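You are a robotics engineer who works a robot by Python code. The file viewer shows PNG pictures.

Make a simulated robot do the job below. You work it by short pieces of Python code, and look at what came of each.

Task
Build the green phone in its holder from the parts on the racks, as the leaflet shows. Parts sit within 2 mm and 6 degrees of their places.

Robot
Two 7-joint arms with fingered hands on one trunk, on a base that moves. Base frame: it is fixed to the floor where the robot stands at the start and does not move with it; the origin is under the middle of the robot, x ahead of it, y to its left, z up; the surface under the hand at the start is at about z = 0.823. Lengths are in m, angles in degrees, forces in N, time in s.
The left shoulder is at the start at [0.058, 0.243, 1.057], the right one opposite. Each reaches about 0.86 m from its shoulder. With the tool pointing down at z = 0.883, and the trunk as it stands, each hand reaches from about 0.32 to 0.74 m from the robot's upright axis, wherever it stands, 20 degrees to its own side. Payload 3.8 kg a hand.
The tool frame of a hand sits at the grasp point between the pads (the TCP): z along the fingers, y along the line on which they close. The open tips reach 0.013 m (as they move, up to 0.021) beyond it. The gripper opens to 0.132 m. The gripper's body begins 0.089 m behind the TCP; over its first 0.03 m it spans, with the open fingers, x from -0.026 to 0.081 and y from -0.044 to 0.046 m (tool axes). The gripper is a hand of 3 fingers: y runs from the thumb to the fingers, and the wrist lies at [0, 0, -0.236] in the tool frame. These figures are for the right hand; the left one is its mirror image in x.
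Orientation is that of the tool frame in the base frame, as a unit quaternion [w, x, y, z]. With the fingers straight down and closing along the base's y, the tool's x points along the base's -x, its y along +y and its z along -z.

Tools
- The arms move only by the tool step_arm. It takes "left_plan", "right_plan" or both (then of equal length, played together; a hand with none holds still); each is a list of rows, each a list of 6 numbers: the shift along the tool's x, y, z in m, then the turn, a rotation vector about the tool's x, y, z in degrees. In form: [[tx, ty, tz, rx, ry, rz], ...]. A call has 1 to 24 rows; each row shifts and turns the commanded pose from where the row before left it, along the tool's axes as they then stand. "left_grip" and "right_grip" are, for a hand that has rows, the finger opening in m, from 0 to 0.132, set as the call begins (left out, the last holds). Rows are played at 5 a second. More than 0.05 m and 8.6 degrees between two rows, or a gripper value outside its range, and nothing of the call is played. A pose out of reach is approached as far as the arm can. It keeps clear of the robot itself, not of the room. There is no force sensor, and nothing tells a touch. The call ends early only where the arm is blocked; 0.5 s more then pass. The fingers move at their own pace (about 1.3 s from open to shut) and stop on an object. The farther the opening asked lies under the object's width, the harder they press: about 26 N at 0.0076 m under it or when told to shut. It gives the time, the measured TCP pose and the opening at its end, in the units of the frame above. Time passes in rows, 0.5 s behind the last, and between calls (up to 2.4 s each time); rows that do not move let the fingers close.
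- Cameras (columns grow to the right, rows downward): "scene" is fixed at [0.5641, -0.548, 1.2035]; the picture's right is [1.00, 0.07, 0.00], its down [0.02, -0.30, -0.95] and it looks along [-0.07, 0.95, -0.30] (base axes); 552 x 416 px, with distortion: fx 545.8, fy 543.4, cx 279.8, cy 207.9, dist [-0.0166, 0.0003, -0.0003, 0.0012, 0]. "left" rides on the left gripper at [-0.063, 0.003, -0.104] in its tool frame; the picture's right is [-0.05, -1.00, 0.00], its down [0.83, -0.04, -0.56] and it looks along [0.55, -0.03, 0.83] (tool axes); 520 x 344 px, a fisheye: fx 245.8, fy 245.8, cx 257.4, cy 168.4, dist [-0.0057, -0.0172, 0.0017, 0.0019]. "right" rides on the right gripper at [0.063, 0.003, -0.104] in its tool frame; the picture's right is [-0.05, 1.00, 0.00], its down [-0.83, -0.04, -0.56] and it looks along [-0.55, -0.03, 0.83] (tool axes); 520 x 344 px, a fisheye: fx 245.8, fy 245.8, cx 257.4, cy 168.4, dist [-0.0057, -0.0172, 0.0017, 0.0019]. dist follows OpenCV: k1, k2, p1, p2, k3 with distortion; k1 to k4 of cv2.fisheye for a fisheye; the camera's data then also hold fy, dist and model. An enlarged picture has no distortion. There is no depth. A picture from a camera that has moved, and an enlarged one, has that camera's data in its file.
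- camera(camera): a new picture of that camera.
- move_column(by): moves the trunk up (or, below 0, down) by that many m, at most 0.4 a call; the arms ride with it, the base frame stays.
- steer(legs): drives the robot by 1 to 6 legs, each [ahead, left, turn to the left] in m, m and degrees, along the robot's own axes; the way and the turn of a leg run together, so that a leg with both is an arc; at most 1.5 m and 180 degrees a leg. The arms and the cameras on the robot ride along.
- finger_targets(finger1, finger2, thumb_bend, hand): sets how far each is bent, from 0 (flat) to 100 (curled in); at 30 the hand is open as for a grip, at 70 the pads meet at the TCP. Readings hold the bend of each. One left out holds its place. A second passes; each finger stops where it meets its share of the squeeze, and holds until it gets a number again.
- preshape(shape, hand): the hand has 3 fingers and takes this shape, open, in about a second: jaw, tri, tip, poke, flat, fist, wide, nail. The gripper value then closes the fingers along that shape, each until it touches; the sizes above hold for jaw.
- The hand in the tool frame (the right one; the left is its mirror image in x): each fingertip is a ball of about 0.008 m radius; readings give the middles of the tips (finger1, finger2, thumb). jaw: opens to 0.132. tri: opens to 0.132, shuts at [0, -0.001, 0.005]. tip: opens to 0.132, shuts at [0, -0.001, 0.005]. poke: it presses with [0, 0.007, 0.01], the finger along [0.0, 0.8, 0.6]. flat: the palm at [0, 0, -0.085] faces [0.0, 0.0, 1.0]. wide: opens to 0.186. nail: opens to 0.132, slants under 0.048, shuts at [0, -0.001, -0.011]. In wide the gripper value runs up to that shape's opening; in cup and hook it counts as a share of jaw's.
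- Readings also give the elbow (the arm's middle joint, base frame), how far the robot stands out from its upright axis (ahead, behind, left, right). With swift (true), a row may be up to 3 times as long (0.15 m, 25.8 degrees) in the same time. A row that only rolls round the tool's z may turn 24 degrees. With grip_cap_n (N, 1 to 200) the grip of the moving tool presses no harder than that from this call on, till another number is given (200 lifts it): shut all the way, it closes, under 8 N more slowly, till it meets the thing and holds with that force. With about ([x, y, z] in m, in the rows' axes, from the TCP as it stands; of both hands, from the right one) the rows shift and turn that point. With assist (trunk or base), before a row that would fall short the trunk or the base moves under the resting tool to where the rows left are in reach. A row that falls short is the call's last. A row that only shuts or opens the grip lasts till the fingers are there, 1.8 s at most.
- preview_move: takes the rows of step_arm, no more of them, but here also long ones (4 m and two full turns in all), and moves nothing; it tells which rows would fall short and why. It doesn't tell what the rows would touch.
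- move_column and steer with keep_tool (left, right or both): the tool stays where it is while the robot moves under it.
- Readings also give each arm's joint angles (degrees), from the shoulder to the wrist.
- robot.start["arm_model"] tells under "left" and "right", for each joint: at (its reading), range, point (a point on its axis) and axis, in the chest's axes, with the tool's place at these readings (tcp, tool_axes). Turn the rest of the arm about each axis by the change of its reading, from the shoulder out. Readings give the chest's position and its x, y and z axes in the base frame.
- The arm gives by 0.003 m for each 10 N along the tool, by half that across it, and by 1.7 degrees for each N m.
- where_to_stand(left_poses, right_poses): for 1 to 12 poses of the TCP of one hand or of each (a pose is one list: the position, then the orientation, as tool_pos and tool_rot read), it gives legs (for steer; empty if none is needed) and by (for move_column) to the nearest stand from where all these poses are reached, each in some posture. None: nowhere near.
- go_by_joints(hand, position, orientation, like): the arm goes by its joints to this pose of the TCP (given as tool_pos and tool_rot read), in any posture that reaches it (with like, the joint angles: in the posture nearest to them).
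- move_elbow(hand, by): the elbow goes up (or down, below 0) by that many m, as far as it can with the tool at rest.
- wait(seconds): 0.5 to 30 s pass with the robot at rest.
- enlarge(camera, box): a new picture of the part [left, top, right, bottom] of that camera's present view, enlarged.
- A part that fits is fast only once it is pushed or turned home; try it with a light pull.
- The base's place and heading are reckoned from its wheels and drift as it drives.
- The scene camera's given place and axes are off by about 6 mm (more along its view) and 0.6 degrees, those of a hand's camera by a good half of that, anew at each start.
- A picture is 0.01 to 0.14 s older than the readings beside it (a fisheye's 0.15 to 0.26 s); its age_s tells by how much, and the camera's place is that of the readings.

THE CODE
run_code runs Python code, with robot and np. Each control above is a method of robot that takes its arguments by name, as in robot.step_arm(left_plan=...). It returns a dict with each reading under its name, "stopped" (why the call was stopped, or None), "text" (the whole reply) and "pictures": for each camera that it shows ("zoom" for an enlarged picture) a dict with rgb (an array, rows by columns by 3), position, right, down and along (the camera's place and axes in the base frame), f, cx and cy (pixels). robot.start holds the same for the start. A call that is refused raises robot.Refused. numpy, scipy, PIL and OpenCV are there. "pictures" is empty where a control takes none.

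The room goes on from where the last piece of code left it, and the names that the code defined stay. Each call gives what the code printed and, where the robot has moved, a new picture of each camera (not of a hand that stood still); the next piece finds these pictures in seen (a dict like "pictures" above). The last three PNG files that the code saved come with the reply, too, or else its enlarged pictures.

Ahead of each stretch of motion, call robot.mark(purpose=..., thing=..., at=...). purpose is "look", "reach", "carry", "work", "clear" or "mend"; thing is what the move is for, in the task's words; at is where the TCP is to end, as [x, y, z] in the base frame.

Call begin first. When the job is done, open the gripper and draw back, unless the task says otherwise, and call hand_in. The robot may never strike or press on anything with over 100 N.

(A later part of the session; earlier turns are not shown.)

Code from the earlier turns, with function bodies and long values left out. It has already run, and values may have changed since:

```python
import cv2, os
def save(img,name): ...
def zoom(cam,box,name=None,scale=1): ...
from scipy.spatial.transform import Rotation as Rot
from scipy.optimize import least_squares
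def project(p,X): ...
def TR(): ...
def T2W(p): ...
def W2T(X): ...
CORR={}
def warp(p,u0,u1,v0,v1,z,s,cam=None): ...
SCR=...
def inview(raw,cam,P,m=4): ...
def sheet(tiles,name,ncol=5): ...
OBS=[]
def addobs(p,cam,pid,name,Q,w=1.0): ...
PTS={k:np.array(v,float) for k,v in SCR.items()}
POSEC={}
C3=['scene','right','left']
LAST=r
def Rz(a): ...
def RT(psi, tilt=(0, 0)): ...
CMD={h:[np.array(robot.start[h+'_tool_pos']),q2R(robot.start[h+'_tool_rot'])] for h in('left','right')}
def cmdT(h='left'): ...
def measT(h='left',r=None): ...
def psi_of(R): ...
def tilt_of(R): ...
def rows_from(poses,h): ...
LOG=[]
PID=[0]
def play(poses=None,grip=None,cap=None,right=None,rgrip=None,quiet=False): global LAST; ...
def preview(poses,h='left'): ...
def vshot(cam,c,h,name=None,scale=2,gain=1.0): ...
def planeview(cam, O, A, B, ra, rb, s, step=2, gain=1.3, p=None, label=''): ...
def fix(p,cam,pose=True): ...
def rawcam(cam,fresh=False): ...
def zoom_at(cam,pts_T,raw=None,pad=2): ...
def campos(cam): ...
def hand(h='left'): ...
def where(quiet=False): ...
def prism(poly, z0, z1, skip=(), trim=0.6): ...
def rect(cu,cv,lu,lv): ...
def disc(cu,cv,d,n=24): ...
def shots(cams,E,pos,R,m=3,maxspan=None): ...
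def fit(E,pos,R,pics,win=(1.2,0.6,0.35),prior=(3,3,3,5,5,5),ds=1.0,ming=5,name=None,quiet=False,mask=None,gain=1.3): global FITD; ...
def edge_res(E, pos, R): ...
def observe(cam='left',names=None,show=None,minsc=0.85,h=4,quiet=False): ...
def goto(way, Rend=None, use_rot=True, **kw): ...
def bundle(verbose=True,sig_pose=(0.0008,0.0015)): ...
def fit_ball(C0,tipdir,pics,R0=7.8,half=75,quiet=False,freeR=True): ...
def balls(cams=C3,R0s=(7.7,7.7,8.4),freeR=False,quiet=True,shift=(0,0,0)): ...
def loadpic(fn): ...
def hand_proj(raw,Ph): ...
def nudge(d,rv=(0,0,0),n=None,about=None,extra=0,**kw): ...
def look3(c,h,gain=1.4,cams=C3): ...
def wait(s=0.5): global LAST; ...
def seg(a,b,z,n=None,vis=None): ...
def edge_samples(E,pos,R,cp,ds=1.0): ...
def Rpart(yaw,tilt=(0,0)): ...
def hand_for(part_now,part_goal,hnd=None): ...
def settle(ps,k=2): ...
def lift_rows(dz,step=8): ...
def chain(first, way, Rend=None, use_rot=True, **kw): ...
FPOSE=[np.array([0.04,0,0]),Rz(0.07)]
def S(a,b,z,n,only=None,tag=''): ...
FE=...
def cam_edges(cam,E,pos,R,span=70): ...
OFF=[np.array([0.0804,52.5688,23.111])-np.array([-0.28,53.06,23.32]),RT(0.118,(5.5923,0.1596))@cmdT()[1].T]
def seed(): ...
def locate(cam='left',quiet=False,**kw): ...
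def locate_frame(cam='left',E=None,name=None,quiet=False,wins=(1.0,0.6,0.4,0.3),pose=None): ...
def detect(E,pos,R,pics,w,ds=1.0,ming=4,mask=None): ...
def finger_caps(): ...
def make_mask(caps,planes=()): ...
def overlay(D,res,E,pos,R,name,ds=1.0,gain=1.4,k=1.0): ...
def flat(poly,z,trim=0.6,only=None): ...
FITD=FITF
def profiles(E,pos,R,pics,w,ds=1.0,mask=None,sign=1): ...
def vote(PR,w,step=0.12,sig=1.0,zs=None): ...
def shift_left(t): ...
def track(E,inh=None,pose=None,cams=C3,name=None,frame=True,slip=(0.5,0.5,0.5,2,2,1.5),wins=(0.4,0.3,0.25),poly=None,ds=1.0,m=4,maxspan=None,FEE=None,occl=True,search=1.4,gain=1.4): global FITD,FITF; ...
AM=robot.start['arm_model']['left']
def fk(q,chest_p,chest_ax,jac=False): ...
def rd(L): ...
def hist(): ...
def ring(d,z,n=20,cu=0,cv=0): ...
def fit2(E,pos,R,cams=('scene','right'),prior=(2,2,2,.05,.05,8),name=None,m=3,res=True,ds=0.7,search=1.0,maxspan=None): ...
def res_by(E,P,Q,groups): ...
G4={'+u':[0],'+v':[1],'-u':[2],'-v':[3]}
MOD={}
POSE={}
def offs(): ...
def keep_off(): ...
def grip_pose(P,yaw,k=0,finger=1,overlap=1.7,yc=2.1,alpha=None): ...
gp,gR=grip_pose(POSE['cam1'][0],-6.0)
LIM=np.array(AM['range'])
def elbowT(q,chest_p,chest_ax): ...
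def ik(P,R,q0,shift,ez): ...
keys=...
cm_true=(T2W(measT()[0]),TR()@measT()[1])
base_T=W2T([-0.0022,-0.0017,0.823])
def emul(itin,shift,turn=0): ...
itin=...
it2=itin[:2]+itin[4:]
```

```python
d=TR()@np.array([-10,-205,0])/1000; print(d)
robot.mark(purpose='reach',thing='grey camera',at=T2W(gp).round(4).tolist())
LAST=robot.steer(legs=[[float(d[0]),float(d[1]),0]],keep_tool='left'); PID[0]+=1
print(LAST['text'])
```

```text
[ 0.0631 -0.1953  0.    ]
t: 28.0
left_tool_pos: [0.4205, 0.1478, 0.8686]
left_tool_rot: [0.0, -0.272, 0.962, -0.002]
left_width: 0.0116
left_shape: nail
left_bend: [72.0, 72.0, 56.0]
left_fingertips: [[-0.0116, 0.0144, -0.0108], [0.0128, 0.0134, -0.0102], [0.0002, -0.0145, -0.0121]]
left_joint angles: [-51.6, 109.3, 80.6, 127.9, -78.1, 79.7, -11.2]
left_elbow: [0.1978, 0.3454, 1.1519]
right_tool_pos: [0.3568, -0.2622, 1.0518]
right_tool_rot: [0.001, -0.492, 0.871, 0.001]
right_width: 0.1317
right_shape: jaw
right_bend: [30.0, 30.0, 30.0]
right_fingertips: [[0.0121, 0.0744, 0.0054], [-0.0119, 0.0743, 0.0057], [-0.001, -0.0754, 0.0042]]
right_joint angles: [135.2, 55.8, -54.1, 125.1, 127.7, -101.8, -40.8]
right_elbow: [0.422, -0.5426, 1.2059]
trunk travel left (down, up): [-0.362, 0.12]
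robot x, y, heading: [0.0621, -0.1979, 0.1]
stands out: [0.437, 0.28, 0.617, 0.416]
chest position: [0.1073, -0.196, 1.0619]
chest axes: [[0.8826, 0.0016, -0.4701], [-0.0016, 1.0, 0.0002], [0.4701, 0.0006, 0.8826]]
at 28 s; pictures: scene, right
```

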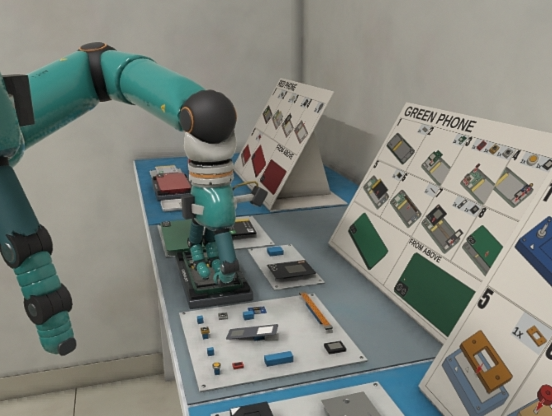

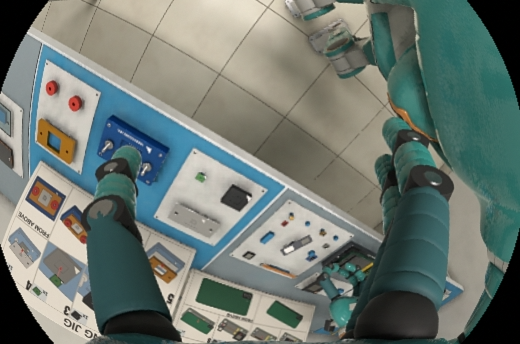

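```python
def rebase(p,R):
    CMD['left']=[T2W(p),TR()@R]; OFF[0]=np.zeros(3); OFF[1]=np.eye(3)
POSEC.pop(('left',PID[0]),None); p,R=hand(); print(p,psi_of(R),tilt_of(R)); rebase(p,R)
observe('left',show='c.png',h=8,minsc=0.75)
def pnp(cam,sig=(0.01,0.005)):
    ob=[o for o in OBS if o['cam']==cam and o['pid']==PID[0]]
    def f(x): return np.r_[np.ravel([np.cross(Rot.from_rotvec(CORR[cam][0]+x[:3]).apply(o['R']@(T2W(PTS[o['name']])-o['pos'])-CORR[cam][1]-x[3:]),o['d'])*1000/0.04 for o in ob]),x[:3]/sig[0],x[3:]/sig[1]]
    s=least_squares(f,np.zeros(6),x_scale=1e-3,loss='soft_l1',f_scale=2.); POSEC[cam,PID[0]]=s.x
    print([(o['name'],round(float(np.linalg.norm(r))*.04,2)) for o,r in zip(ob,s.fun[:-6].reshape(-1,3))],np.degrees(s.x[:3]).round(2),(s.x[3:]*1000).round(2))
pnp('left'); p,R=hand(); print(p,psi_of(R),tilt_of(R)); rebase(p,R); where()
C2=['scene','left']
P,Q,pics=fit2(MOD['cam1'],*POSE['cam1'],cams=C2,name='a.png'); res_by(MOD['cam1'],P,Q,{**G4,'inner':list(range(4,24))}); POSE['cam1']=(P,Q)
B=balls(cams=C2,freeR=False,shift=(0.4,1.6,0))
```

```text
[ -10.3797 -110.021    46.5123] 10.868609467101745 [-0.0925 -0.0675]
left [('s1', [-1.57, -2.28]), ('b1', [-1.17, -1.52]), ('h1', [-1.25, -2.17])]
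[('s1', 0.0), ('b1', 0.0), ('h1', 0.0)] [0.   0.07 0.08] [-1.69 -1.67 -0.06]
[  -9.4394 -107.8846   45.6271] 10.892101713673092 [ 0.0087 -0.0415]
left located by ['s1', 'b1', 'h1'] res [0. 0. 0.] vs seed [0. 0. 0.] [ 0. -0.  0.]
hand [  -9.44 -107.88   45.62] psi 10.89 tilt [ 0.01 -0.04] | minus cmd [ 0. -0. -0.] [ 0.  0. -0.]
fit [  -6.66 -135.2     6.77] yaw -5.94 tilt [ 0.01 -0.01] [('scene', 55, 44), ('left', 76, 64)]
    +u {'scene': -0.01, 'left': 0.0}    +v {'scene': 0.04, 'left': -0.04}    -u {'scene': 0.09, 'left': -0.08}    -v {'scene': 0.14, 'left': -0.06}    inner {'scene': 0.06, 'left': 0.09}
f1 table [ -1.23 -90.38  57.4 ] hand [-11.37  15.64 -11.77] R 7.7 read [-11.6  14.4 -10.8]
f2 table [-23.39 -94.98  56.45] hand [ 11.25  15.31 -10.83] R 7.7 read [ 12.8  13.4 -10.2]
th table [  -6.95 -120.96   57.98] hand [  0.02 -13.31 -12.36] R 8.4 read [  0.2 -14.5 -12.1]
at 28 s; pictures: c.png, a.png
```

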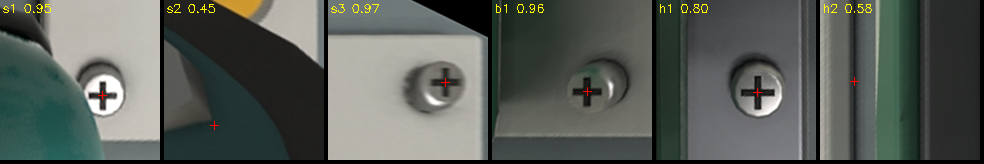

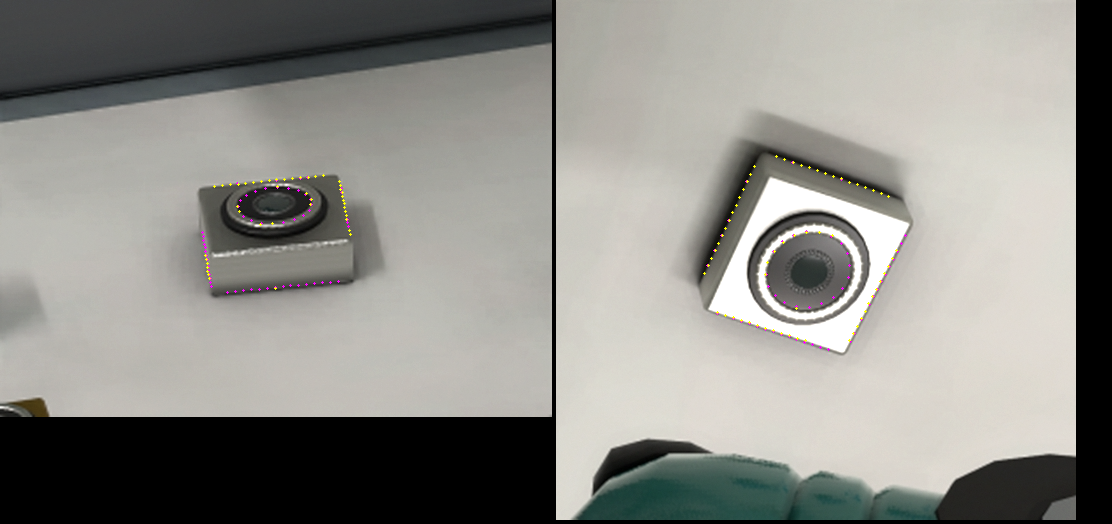

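```python
def nailview(name=None,z=-2.4,xr=(-20,20),yr=(-20,22),s=22,gain=1.5,part=None):
    p,R=hand(); ex,ey,ez=R.T
    im=planeview('left',p+ez*z,ey,ex,yr,xr,s,step=2,gain=gain,label='hand frame: right=y down=x, z=%g'%z)
    if part is not None:
        P,Q,poly=part
        pts=np.array([R.T@(P+Q@np.r_[a,0]-p) for a in poly]); cv2.polylines(im,[np.round(np.c_[(pts[:,1]-yr[0])*s,(pts[:,0]-xr[0])*s]).astype(np.int32)],True,(255,0,0),1)
    if name: save(im,name)
    return im
gp,gR=grip_pose(POSE['cam1'][0],-5.94,yc=1.8); print(gp,psi_of(gR))
ps=settle(goto([gp+[0,0,30],gp+[0,0,6]],gR,vmax=18),5); print(len(ps),preview(ps)[:60])
play(ps); p,R=where()
nailview('a.png',part=(*POSE['cam1'],rect(0,0,12.7,12.7))); vshot('scene',POSE['cam1'][0]+[0,0,5],(20,10,10),'b.png',gain=1.3)
```

```text
[ -11.4023 -138.3442    2.671 ] 15.059999999999999
9 every row is in reach
left fingertips at the last pose, as n
left t 29.9 meas [ -14.15 -139.25   10.59] psi 15.06 tilt [-0.12 -0.11] | cmd [ -11.4  -138.34    8.67] psi 15.06 | w 0.0116 stopped None
   tips [[-11.6, 14.4, -10.8], [12.8, 13.4, -10.2], [0.2, -14.5, -12.1]] bend [72.0, 72.0, 56.0] q [-53.4, 116.5, 76.1, 128.2, -82.5, 73.1, -0.7]
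left no screws seen
hand [ -11.4  -138.34    8.67] psi 15.06 tilt [0. 0.] | minus cmd [0. 0. 0.] [0. 0. 0.]
at 30 s; pictures: scene, left, a.png, b.png
```

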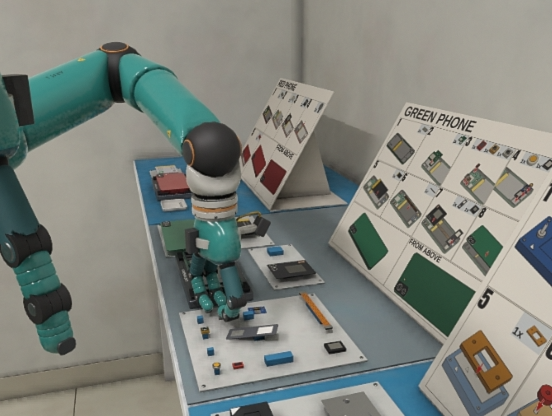

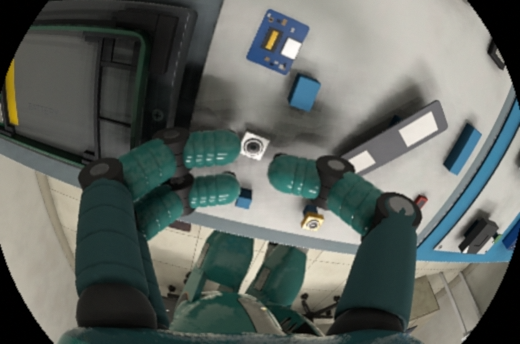

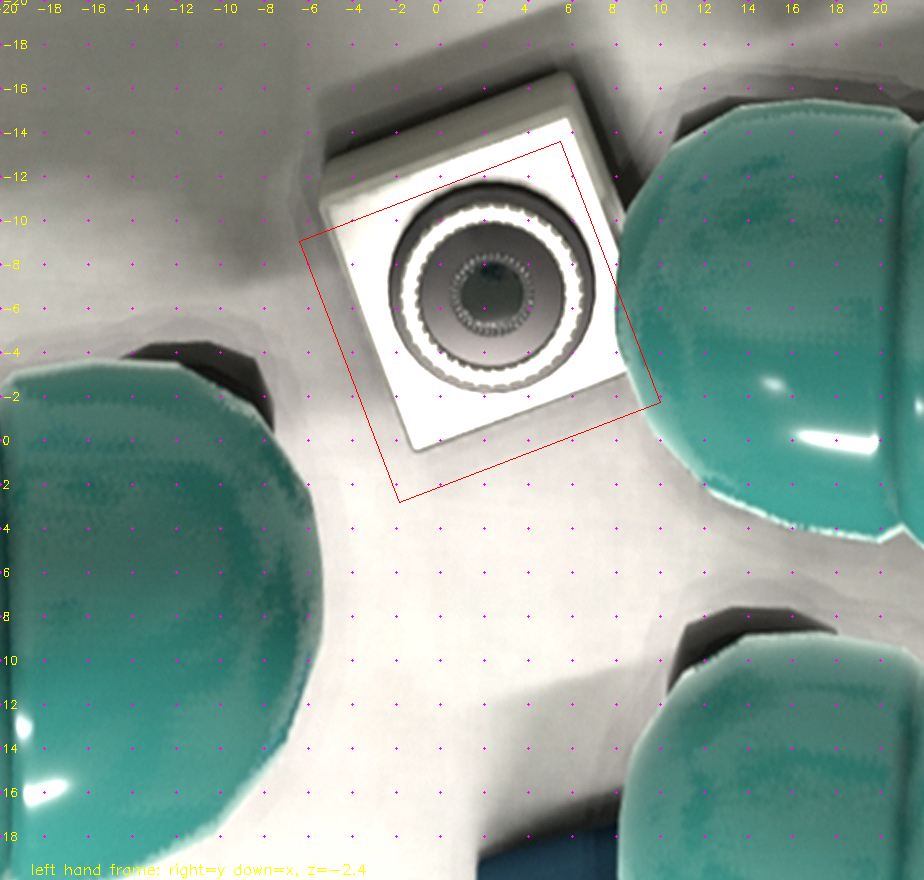

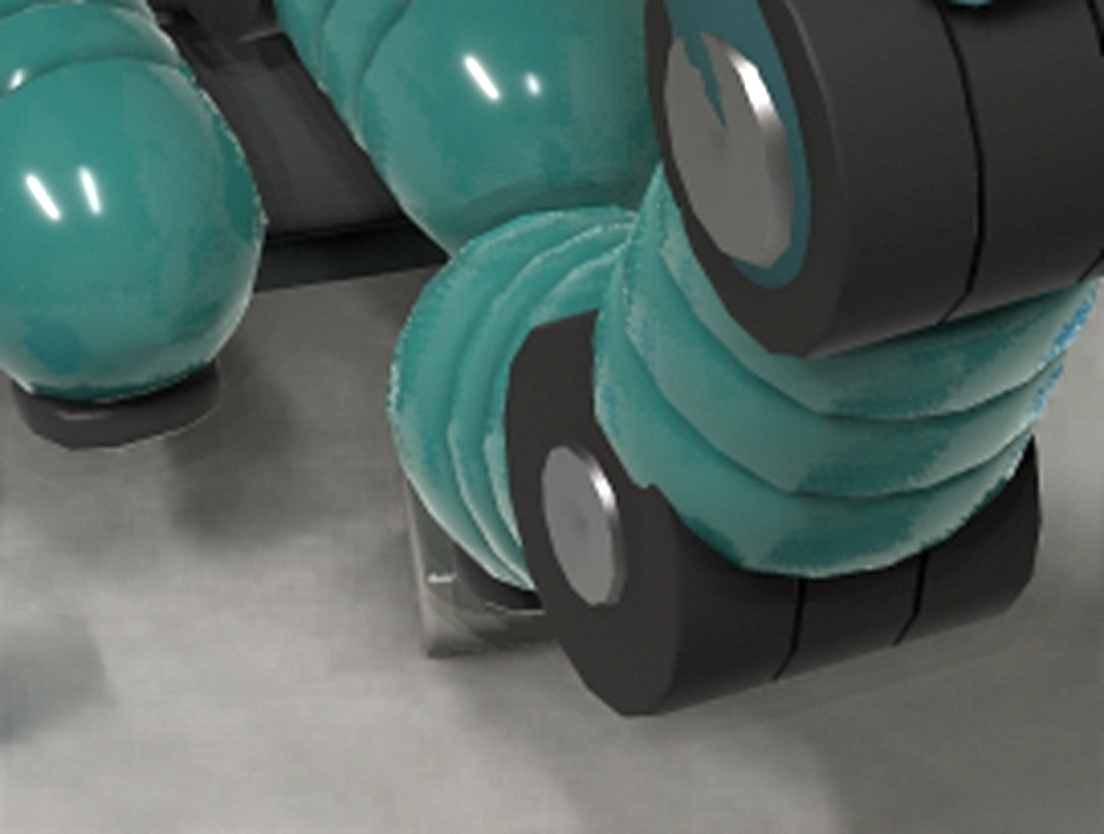

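```python
def toT(E,P,Q):
    out=[]
    for e in E:
        e=dict(e); e['a']=(P+Q@np.r_[e['a'],0])[:2]; e['b']=(P+Q@np.r_[e['b'],0])[:2]; e['n']=Q@e['n']; e['z0']=e['z0']+P[2]; e['z1']=e['z1']+P[2]; out.append(e)
    return out
FRAME_T=toT(FE,*FPOSE); FPOSE=[np.zeros(3),np.eye(3)]
STATIC={'frame':FRAME_T}
for k in POSE: STATIC[k]=toT(MOD[k],*POSE[k])
_cam_edges=cam_edges
USE=['frame']
def cam_edges(cam,E,pos,R,span=45):
    out=[]; raw=rawcam(cam)
    for k in USE:
        Ek=STATIC[k]; P=np.array([np.r_[e[x],e['z1']] for e in Ek for x in 'ab']); lo,hi=P.min(0)-2,P.max(0)+2
        nu,nv=int(np.ceil((hi[0]-lo[0])/span)),int(np.ceil((hi[1]-lo[1])/span))
        for i in range(nu):
            for j in range(nv):
                us=lo[0]+(hi[0]-lo[0])*np.array([i,i+1])/nu; vs=lo[1]+(hi[1]-lo[1])*np.array([j,j+1])/nv
                c=np.array([us.mean(),vs.mean(),hi[2]-2])
                if not inview(raw,cam,c,6) or np.linalg.norm(c-campos(cam))>260: continue
                try: p=zoom_at(cam,[np.array([u,v,z]) for u in us for v in vs for z in(lo[2],hi[2])])
                except Exception: continue
                if p['f']>450: p['lim']=(us,vs); out.append(p)
    return out
def trk(E=None,use=('frame',),cams=('scene','left'),**kw):
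    global USE,FE
    USE=list(use); FE=sum((STATIC[k] for k in use),[])
    if not E: kw['pose']=(np.zeros(3),np.eye(3)); E=[]
    return track(E,cams=list(cams),**kw)
_=trk(use=['frame','cam1','cam2'],search=2.2); overlay(*FITF,FE,*FPOSE,'b.png',1.5,k=0.8)
nailview('a.png',part=(*POSE['cam1'],rect(0,0,12.7,12.7))); p,R=hand(); print(R.T@(POSE['cam1'][0]-p))
```

```text
vote hand [-1.48 -0.4  -0.28] 0.34PART [0. 0. 0.] yaw 0.00 tilt [0. 0.] [] frame 177 132 []
HAND [ -12.89 -138.8     8.36] psi 15.07 [0.03 0.04] -cmd [-1.48 -0.46 -0.31] vs seed [-1.48 -0.46 -0.31] | slip [0. 0. 0. 0. 0. 0.]
[-6.9533  1.8561  1.5847]
at 30 s; pictures: b.png, a.png
```

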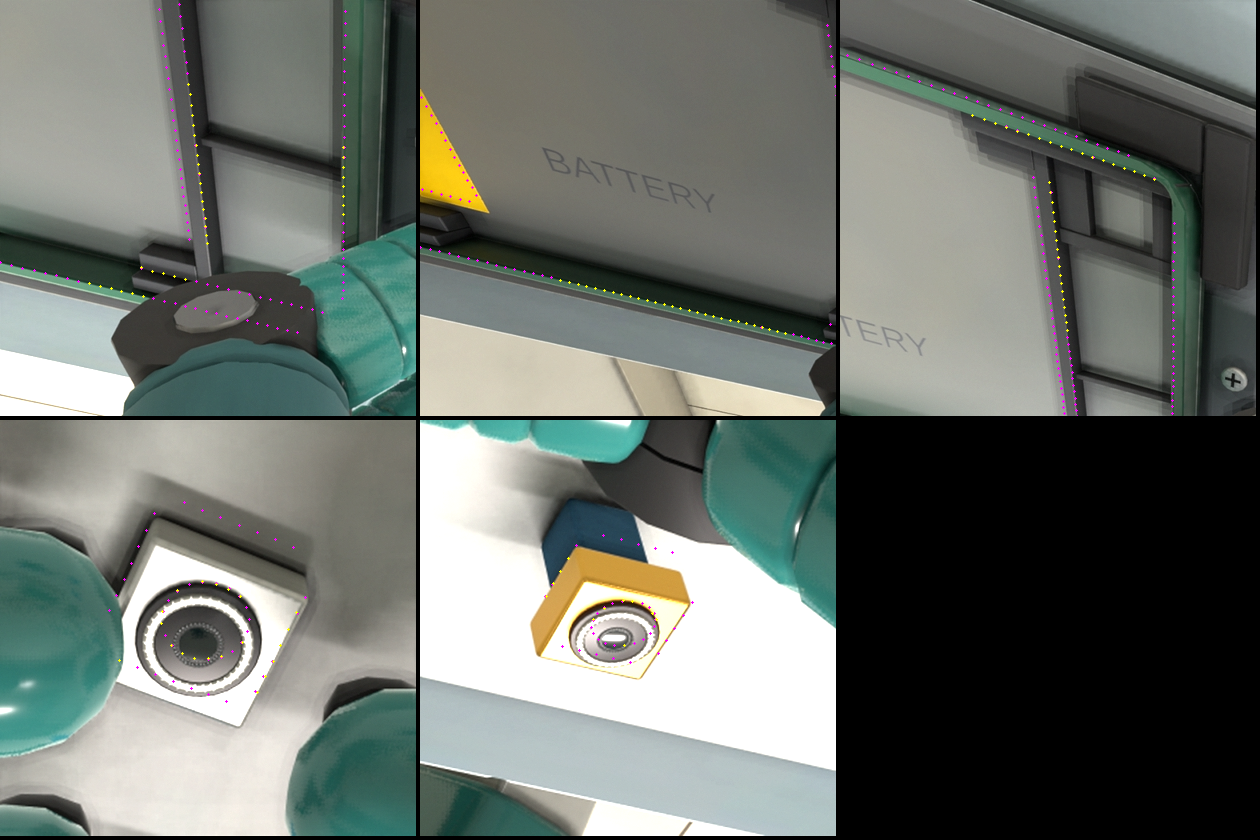

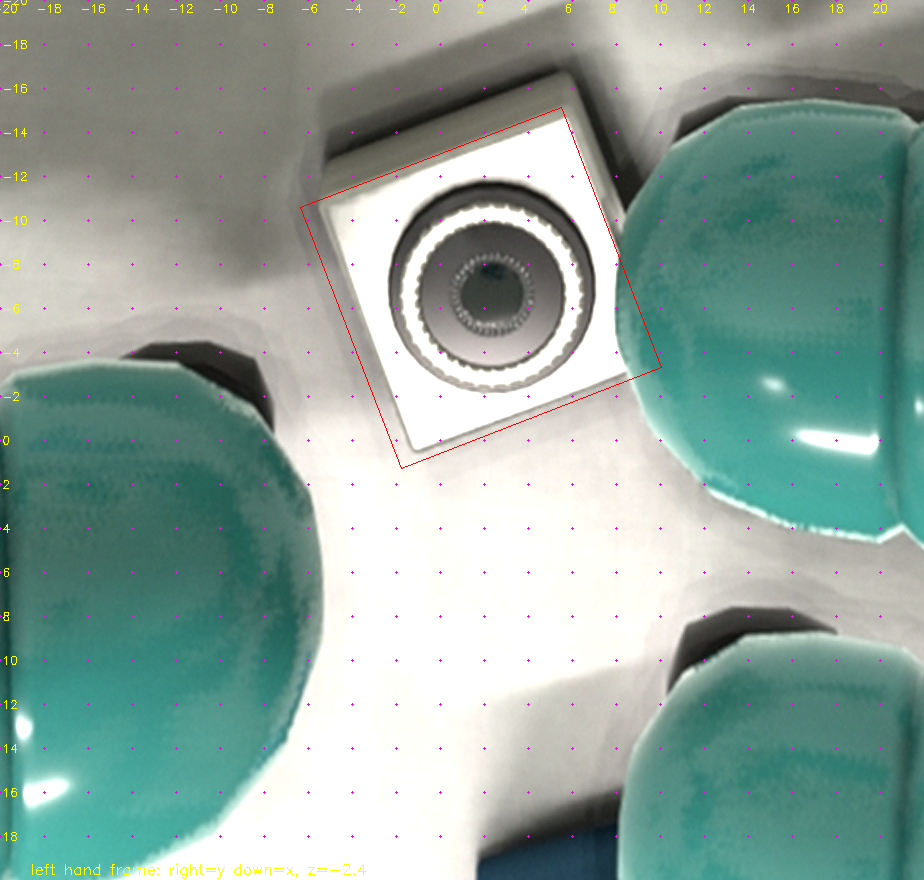

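```python
def cross_tmpl(s=10,k=1.0):
    n=int(3.6*s*k)|1; c=n//2; yy,xx=np.mgrid[:n,:n]; x=(xx-c)/s/k; y=(yy-c)/s/k
    t=((np.abs(x)<0.33)&(np.abs(y)<1.42))|((np.abs(y)<0.33)&(np.abs(x)<1.42))
    return cv2.GaussianBlur(1-t.astype(np.float32),(0,0),0.13*s),(np.hypot(x,y)<1.62).astype(np.float32)
def find_cross(p,P,h=9,s=10):
    im=warp(p,P[0]-h,P[0]+h,P[1]-h,P[1]+h,P[2],s); g=cv2.cvtColor(im,cv2.COLOR_RGB2GRAY).astype(np.float32)
    t,m=cross_tmpl(s,1.1 if P[2]>10 else 1.0); r=cv2.matchTemplate(g,t,cv2.TM_CCOEFF_NORMED,mask=m); r=np.nan_to_num(r,posinf=0,neginf=0)
    sd=np.sqrt(np.maximum(cv2.blur(g*g,t.shape)-cv2.blur(g,t.shape)**2,0)); c=t.shape[0]//2
    r[sd[c:c+r.shape[0],c:c+r.shape[1]]<3]=0
    y,x=np.unravel_index(r[1:-1,1:-1].argmax(),(r.shape[0]-2,r.shape[1]-2)); y+=1;x+=1
    dx=(r[y,x-1]-r[y,x+1])/(2*(r[y,x-1]-2*r[y,x]+r[y,x+1])-1e-9); dy=(r[y-1,x]-r[y+1,x])/(2*(r[y-1,x]-2*r[y,x]+r[y+1,x])-1e-9)
    X=x+np.clip(dx,-1,1)+c; Y=y+np.clip(dy,-1,1)+c
    cv2.drawMarker(im,(int(round(X)),int(round(Y))),(255,0,0),0,8)
    return np.array([P[0]+h-(Y+.5)/s,P[1]+h-(X+.5)/s,P[2]]),r[y,x],im
_done=set()
def observe(cam='left',names=None,show=None,minsc=0.8,h=6,quiet=False,again=False):
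    raw=rawcam(cam); tiles=[]; got=[]; pid=PID[0]
    for k in (names or SCR):
        P=PTS[k]
        if not inview(raw,cam,P,6): continue
        if any(o['cam']==cam and o['pid']==pid and o['name']==k for o in OBS): continue
        if (cam,pid,k) in _done and not again: continue
        _done.add((cam,pid,k))
        try: p=zoom_at(cam,[[P[0]+a,P[1]+b,P[2]] for a in(-h-1,h+1) for b in(-h-1,h+1)],raw)
        except robot.Refused: continue
        Q,sc,im=find_cross(p,P,h=h); cv2.putText(im,'%s %.2f %d'%(k,sc,p['f']),(2,12),0,.4,(255,255,0),1); tiles.append(im)
        if sc>minsc and p['f']>330: addobs(p,cam,pid,k,Q); got.append((k,(Q-P)[:2].round(2).tolist()))
    if not quiet: print(cam,got)
    if show and tiles: sheet(tiles,show,7)
    return got
def vote(PR,w,step=0.12,sig=1.0,zs=None,extra=None):
    a=np.arange(-w,w+1e-6,step); G=np.stack(np.meshgrid(a,a,a if zs is None else zs,indexing='ij'),-1).reshape(-1,3).astype(np.float32); sc=np.zeros(len(G)); N=0
    if extra is not None:
        pen=extra(G); k=pen<pen.min()+0.5; G=G[k]; pen=pen[k]; sc=sc[k]
    else: pen=0
    for J,g,o0 in PR:
        wt=1/np.sqrt(len(J)+5)
        idx=np.clip(np.round((G@J.T.astype(np.float32)-o0)/0.5).astype(int),0,g.shape[1]-1); sc+=wt*g[np.arange(len(J))[None,:],idx].sum(1); N+=wt*len(J)
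    sc=sc/max(N,1e-9)-0.008*(G**2).sum(1)/sig**2-pen
    return G[sc.argmax()].astype(float),sc.max()
def screw_pen():
    ob=[o for o in OBS if o['cam']=='left' and o['pid']==PID[0]]; cp=campos('left')
    if not ob: return None
    dirs=[(PTS[o['name']]-cp)/np.linalg.norm(PTS[o['name']]-cp) for o in ob]
    return lambda G: sum(np.sum(np.cross(G,d)**2,1) for d in dirs)/0.35**2*0.1
def track(E,inh=None,pose=None,cams=C3,name=None,frame=True,slip=(0.5,0.5,0.5,2,2,1.5),wins=(0.4,0.3,0.25),poly=None,ds=1.0,m=4,maxspan=None,FEE=None,occl=True,search=1.4,gain=1.4,psearch=None):
    global FITD,FITF
    x0=locate('left',True); key=('left',PID[0])
    if 'right' in cams: locate('right',True)
    ob=[o for o in OBS if o['cam']=='left' and o['pid']==PID[0]]
    FEE=FEE or FE
    def part(y):
        dR=Rot.from_rotvec(np.radians(y[3:])).as_matrix()
        if inh is None: return pose[0]+y[:3],dR@pose[1]
        p,R=hand(); return p+R@inh[0]+y[:3],dR@R@inh[1]
    y=np.zeros(6); P,Q=part(y)
    pics=shots(cams,E,P,Q,m=m,maxspan=maxspan) if E else []; fpics=cam_edges('left',FEE,*FPOSE,span=45) if frame else []
    caps=finger_caps() if occl else []; mk=make_mask(caps)
    if search:
        if frame and len(ob)<3:
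            PR=profiles(FEE,*FPOSE,fpics,search,1.0,make_mask(caps,[(poly,P,Q)] if poly else []),-1)
            if inh is not None: PR+=profiles(E,P,Q,[p for p in pics if p['cam']!='left'],search,ds,mk)
            t,sc=vote(PR,search,extra=screw_pen()); shift_left(t); P,Q=part(y); print('  vote hand',t.round(2),round(sc,2),end='')
        ps_=search if psearch is None else psearch
        if E and ps_: t,sc=vote(profiles(E,P,Q,pics,ps_,ds,mk),ps_,sig=0.6); y[:3]=t; print('  vote part',t.round(2),round(sc,2),end='')
        print()
    x=np.r_[POSEC[key]*1000,y]
    for w in wins:
        POSEC[key]=x[:6]/1000; P,Q=part(x[6:])
        D=detect(E,P,Q,pics,w,ds,mask=mk); DF=detect(FEE,*FPOSE,fpics,w,1.0,mask=make_mask(caps,[(poly,P,Q)] if poly else [])) if frame else []
        def f(y,split=False):
            POSEC[key]=y[:6]/1000; P,Q=part(y[6:])
            r=[np.sum((project(fix(p,p['cam']),T2W(P+A@Q.T))-U)*n,1)/ppm for q,A,U,n,ppm,I,p in D]
            rf=[np.sum((project(fix(p,'left'),T2W(FPOSE[0]+A@FPOSE[1].T))-U)*n,1)/ppm for q,A,U,n,ppm,I,p in DF]
            if split: return r,rf
            e=[np.cross(Rot.from_rotvec(CORR['left'][0]+y[:3]/1000).apply(o['R']@(T2W(PTS[o['name']])-o['pos'])-CORR['left'][1]-y[3:6]/1000),o['d'])*1000/0.03 for o in ob]
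            return np.r_[np.concatenate(r+[np.zeros(0)])/0.09,np.concatenate(rf+[np.zeros(0)])/0.14,np.ravel(e),(y[:3]/1000-x0[:3])/0.001,(y[3:6]/1000-x0[3:])/0.0007,y[6:]/np.array(slip)]
        k=12+3*len(ob)
        def rho(z):
            out=np.vstack([np.log1p(z),1/(1+z),-1/(1+z)**2]); out[0,-k:]=z[-k:]; out[1,-k:]=1; out[2,-k:]=0; return out
        x=least_squares(f,x,loss=rho,f_scale=max(1.,w/0.2)).x
    r,rf=f(x,True); P,Q=part(x[6:]); FITD=(D,r); p,R=hand(); c,Rc=cmdT()
    yaw=np.degrees(np.arctan2(Q[1,0],Q[0,0])); tl=np.degrees(Rot.from_matrix(Q@Rz(-yaw)).as_rotvec())[:2]
    if E: print('PART',P.round(2),'yaw %.2f'%yaw,'tilt',tl.round(2),[(d[6]['cam'],len(a),int((np.abs(a)<0.12).sum())) for d,a in zip(D,r)],'slip',x[6:].round(2),'in hand',(R.T@(P-p)).round(2))
    print('HAND',p.round(2),'psi %.2f'%psi_of(R),tilt_of(R).round(2),'-cmd',(p-c).round(2),'vs seed',(p-c-OFF[0]).round(2),'map',sum(map(len,rf)),sum(int((np.abs(a)<0.12).sum()) for a in rf),[o['name'] for o in ob])
    if name and D: overlay(D,r,E,P,Q,name,ds,gain=gain)
    FITF=(DF,rf)
    return P,Q,(R.T@(P-p),R.T@Q),pics
seed(); observe('left',show='c.png',again=True)
_=trk(use=['frame','cam1','cam2'],search=2.2); overlay(*FITF,FE,*FPOSE,'b.png',1.0,k=0.8)
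p,R=hand(); print(R.T@(POSE['cam1'][0]-p))
```

```text
left [('h1', [-0.62, 0.55])]
  vote hand [ 0.08 -0.04  0.2 ] 0.34
HAND [ -10.95 -138.87    8.45] psi 15.02 [0.07 0.09] -cmd [ 0.45 -0.52 -0.22] vs seed [ 0.45 -0.52 -0.22] map 294 247 ['h1']
[-5.097   2.4227  1.6733]
at 30 s; pictures: c.png, b.png
```

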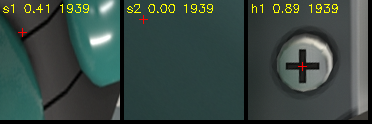

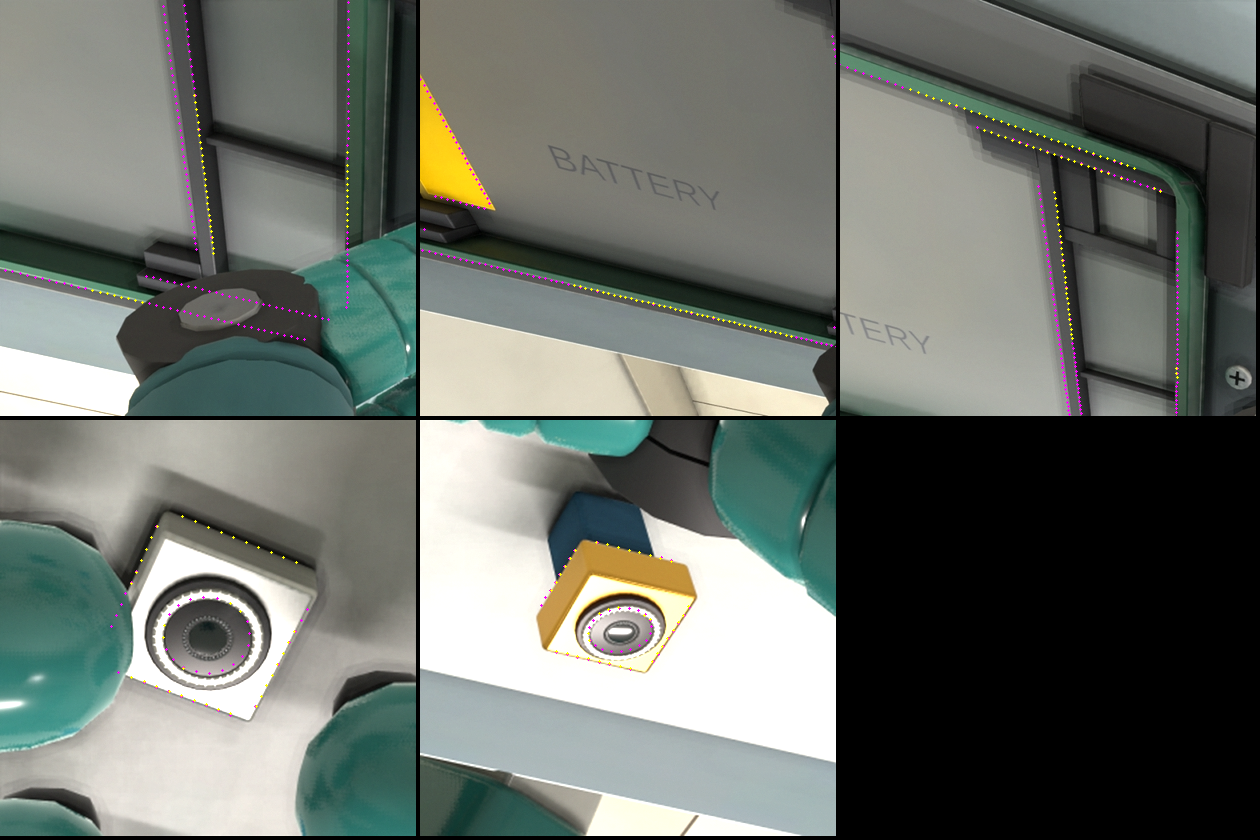

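```python
keep_off(); hist()
p,R=hand(); want=np.array([-5.4,1.5,-4.1]); d=R@(R.T@(POSE['cam1'][0]-p)-want); print(d)
nudge(d,n=3,extra=4)
_=trk(use=['frame','cam1','cam2'],search=1.5); keep_off(); hist()
p,R=hand(); print(R.T@(POSE['cam1'][0]-p))
nailview('a.png',part=(*POSE['cam1'],rect(0,0,12.7,12.7))); vshot('scene',POSE['cam1'][0]+[-8,0,3],(14,8,6),'b.png',gain=1.4)
```

```text
cmd step [  -9.04 -224.6    -0.51] true step [  -9.82 -223.7    -4.84] dq [-32.2   3.9  32.   -1.5  -2.8   1.4  19. ]
[-0.5409  0.8197 -5.7714]
left t 31.4 meas [ -13.28 -139.79    4.69] psi 15.06 tilt [-0.12 -0.11] | cmd [ -11.94 -137.52    2.9 ] psi 15.06 | w 0.0116 stopped None
   tips [[-11.6, 14.4, -10.8], [12.8, 13.4, -10.2], [0.2, -14.5, -12.1]] bend [72.0, 72.0, 56.0] q [-53.8, 116.6, 75.3, 128.3, -83.2, 72.1, -0.6]
  vote hand [ 0.06 -0.06  0.18] 0.36
HAND [ -11.13 -137.99    2.64] psi 15.03 [0.08 0.15] -cmd [ 0.81 -0.46 -0.26] vs seed [ 0.36  0.06 -0.03] map 285 249 ['h1']
cmd step [-0.54  0.82 -5.77] true step [-0.18  0.88 -5.8 ] dq [-0.4  0.1 -0.8  0.1 -0.7 -1.   0.1]
[-5.0365  1.5356 -4.1366]
at 31 s; pictures: scene, left, a.png, b.png
```

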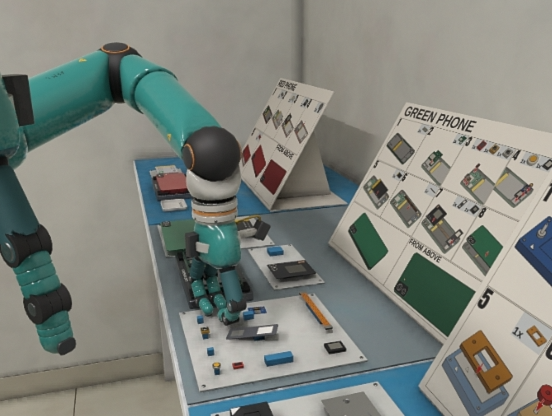

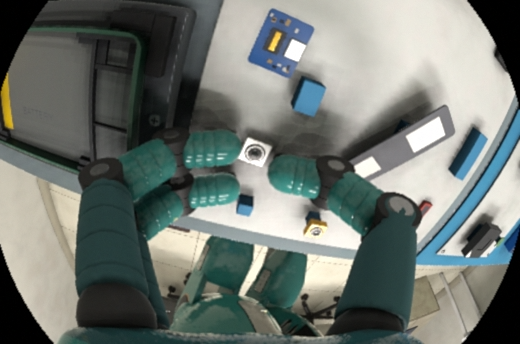

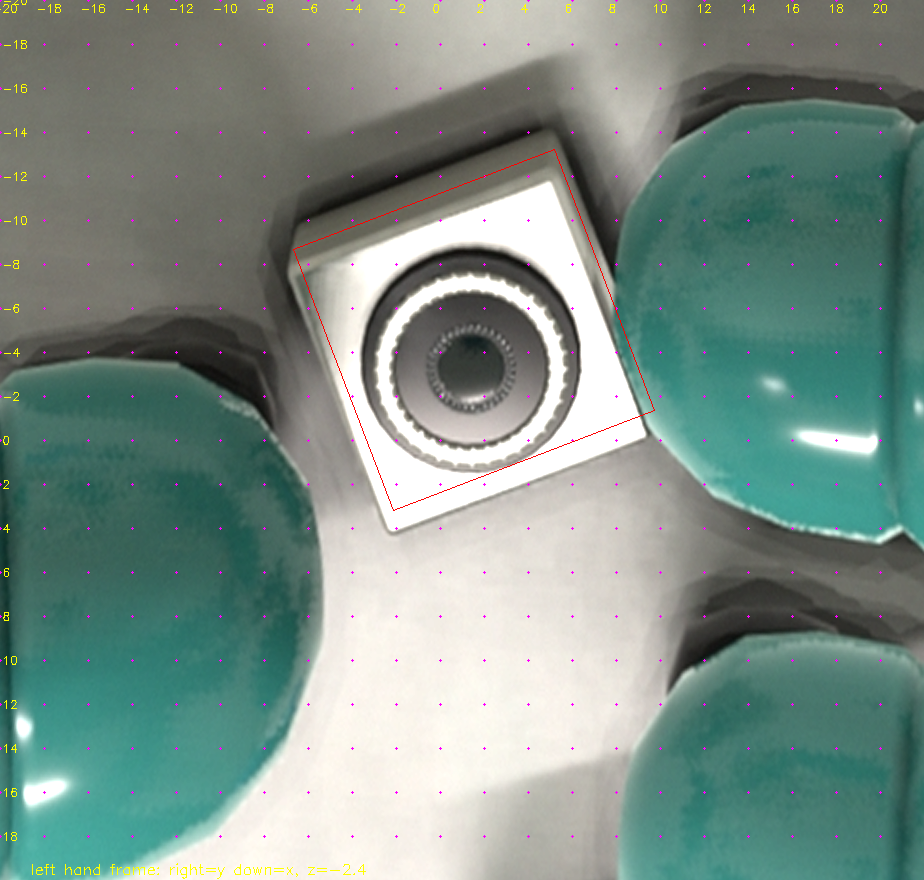

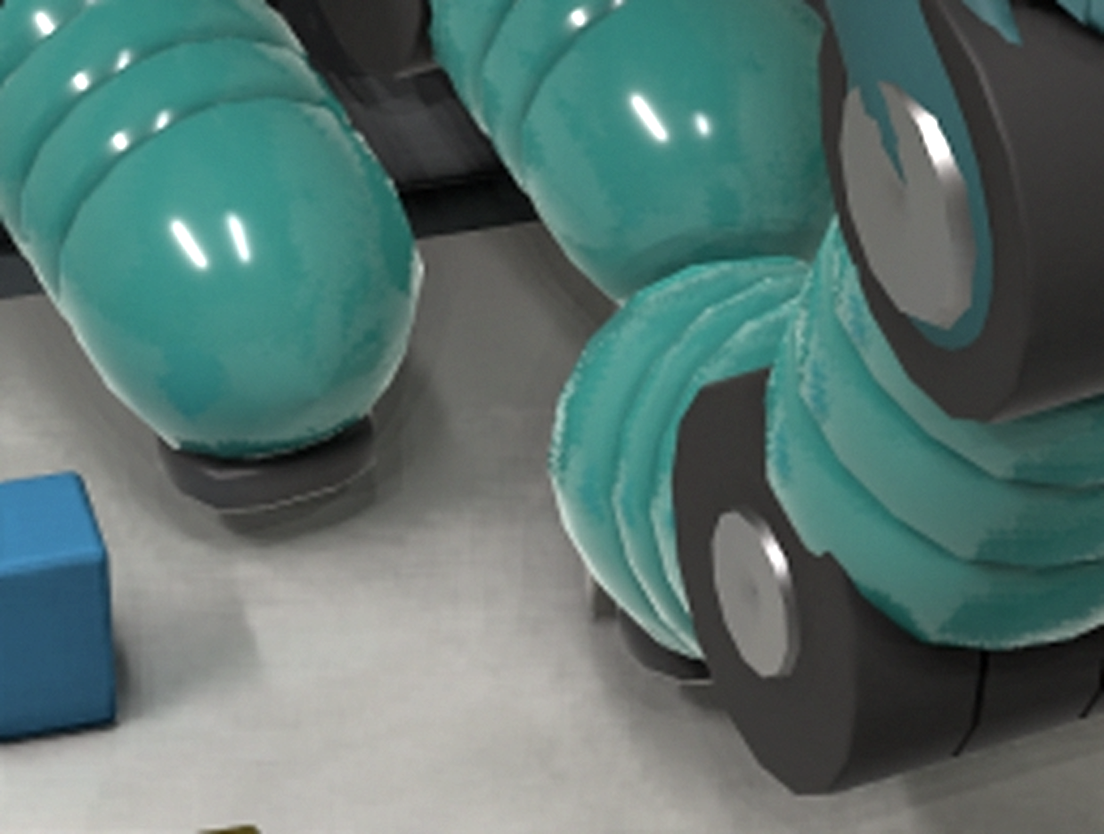

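```python
nudge([0,0,0],n=1,extra=4,grip=2.5,cap=4)
P,Q,inh,pics=trk(MOD['cam1'],pose=POSE['cam1'],use=['frame','cam2'],cams=['left'],slip=(1.5,1.5,0.15,1,1,8),name='b.png',ds=0.5,occl=False); keep_off(); hist()
nailview('a.png',part=(P,Q,rect(0,0,12.7,12.7)))
```

```text
left t 32.8 meas [ -13.25 -139.69    4.79] psi 15.06 tilt [-0.12 -0.11] | cmd [ -11.94 -137.52    2.9 ] psi 15.06 | w 0.0026 stopped None
   tips [[-11.5, 10.7, -9.8], [12.5, 7.4, -11.0], [-0.8, -11.4, -11.8]] bend [73.0, 75.0, 88.0] q [-53.8, 116.6, 75.4, 128.3, -83.2, 72.1, -0.6]
  vote hand [ 0.04 -0.08  0.16] 0.33  vote part [ 1.    0.16 -0.56] 0.16
PART [  -5.34 -134.89    6.8 ] yaw -4.90 tilt [0.12 1.06] [('left', 67, 41)] slip [1.32 0.31 0.03 0.12 1.07 1.04] in hand [-6.32  1.45 -4.05]
HAND [ -11.08 -137.93    2.76] psi 15.03 [0.07 0.15] -cmd [ 0.87 -0.4  -0.14] vs seed [0.06 0.06 0.12] map 256 228 ['h1']
cmd step [-0. -0.  0.] true step [0.06 0.06 0.12] dq [0.  0.  0.1 0.  0.  0.  0. ]
at 33 s; pictures: scene, left, b.png, a.png
```

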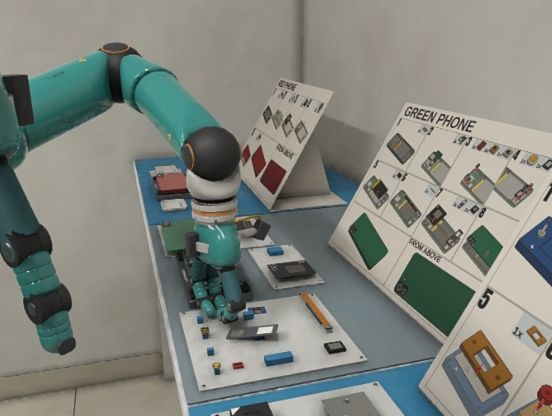

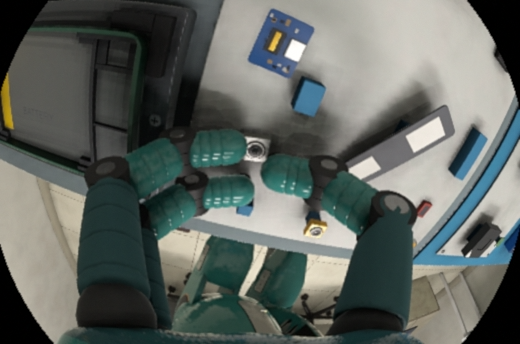

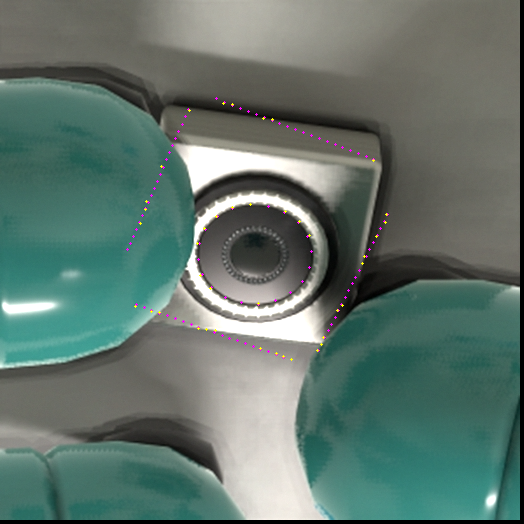

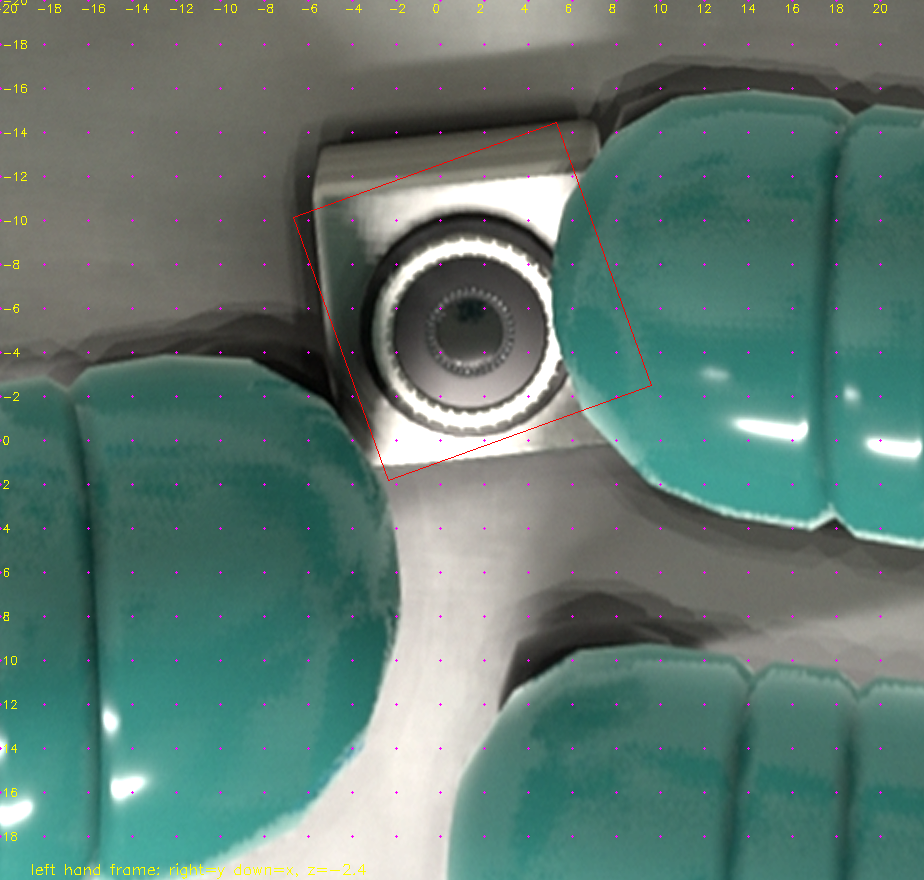

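```python
def part_in_hand(k,x,y,z,alpha):
    p,R=hand(); return p+R@np.array([x,y,z]),Rz(psi_of(R)-alpha)
P0,Q0=part_in_hand('cam1',-6.6,1.3,-4.1,6)
P,Q,inh,pics=trk(MOD['cam1'],pose=(P0,Q0),use=['frame','cam2'],cams=['left'],slip=(1.5,1.5,0.15,2,2,8),name='b.png',ds=0.5,occl=False,psearch=0.5,wins=(0.5,0.4,0.3,0.25)); res_by(MOD['cam1'],P,Q,{**G4,'inner':list(range(4,24))})
nailview('a.png',part=(P,Q,rect(0,0,12.7,12.7)),xr=(-17,5),yr=(-12,14),s=36,gain=2.2); vshot('scene',POSE['cam1'][0]+[-8,0,3],(14,8,6),'c.png',gain=1.4)
```

```text
vote hand [-0.08  0.04 -0.08] 0.34  vote part [-0.14 -0.02 -0.26] 0.51
PART [  -5.04 -134.97    6.93] yaw 9.19 tilt [ 0.46 -1.21] [('left', 87, 74)] slip [-0.02 -0.01  0.08  0.46 -1.21  0.16] in hand [-6.58  1.29 -4.18]
HAND [ -11.08 -137.92    2.75] psi 15.04 [0.07 0.16] -cmd [ 0.86 -0.4  -0.15] vs seed [-0.    0.   -0.01] map 260 232 ['h1']
    +u {'left': -0.0}    +v {'left': 0.04}    -u {'left': -0.02}    -v {'left': 0.01}    inner {'left': 0.1}
at 33 s; pictures: b.png, a.png, c.png
```

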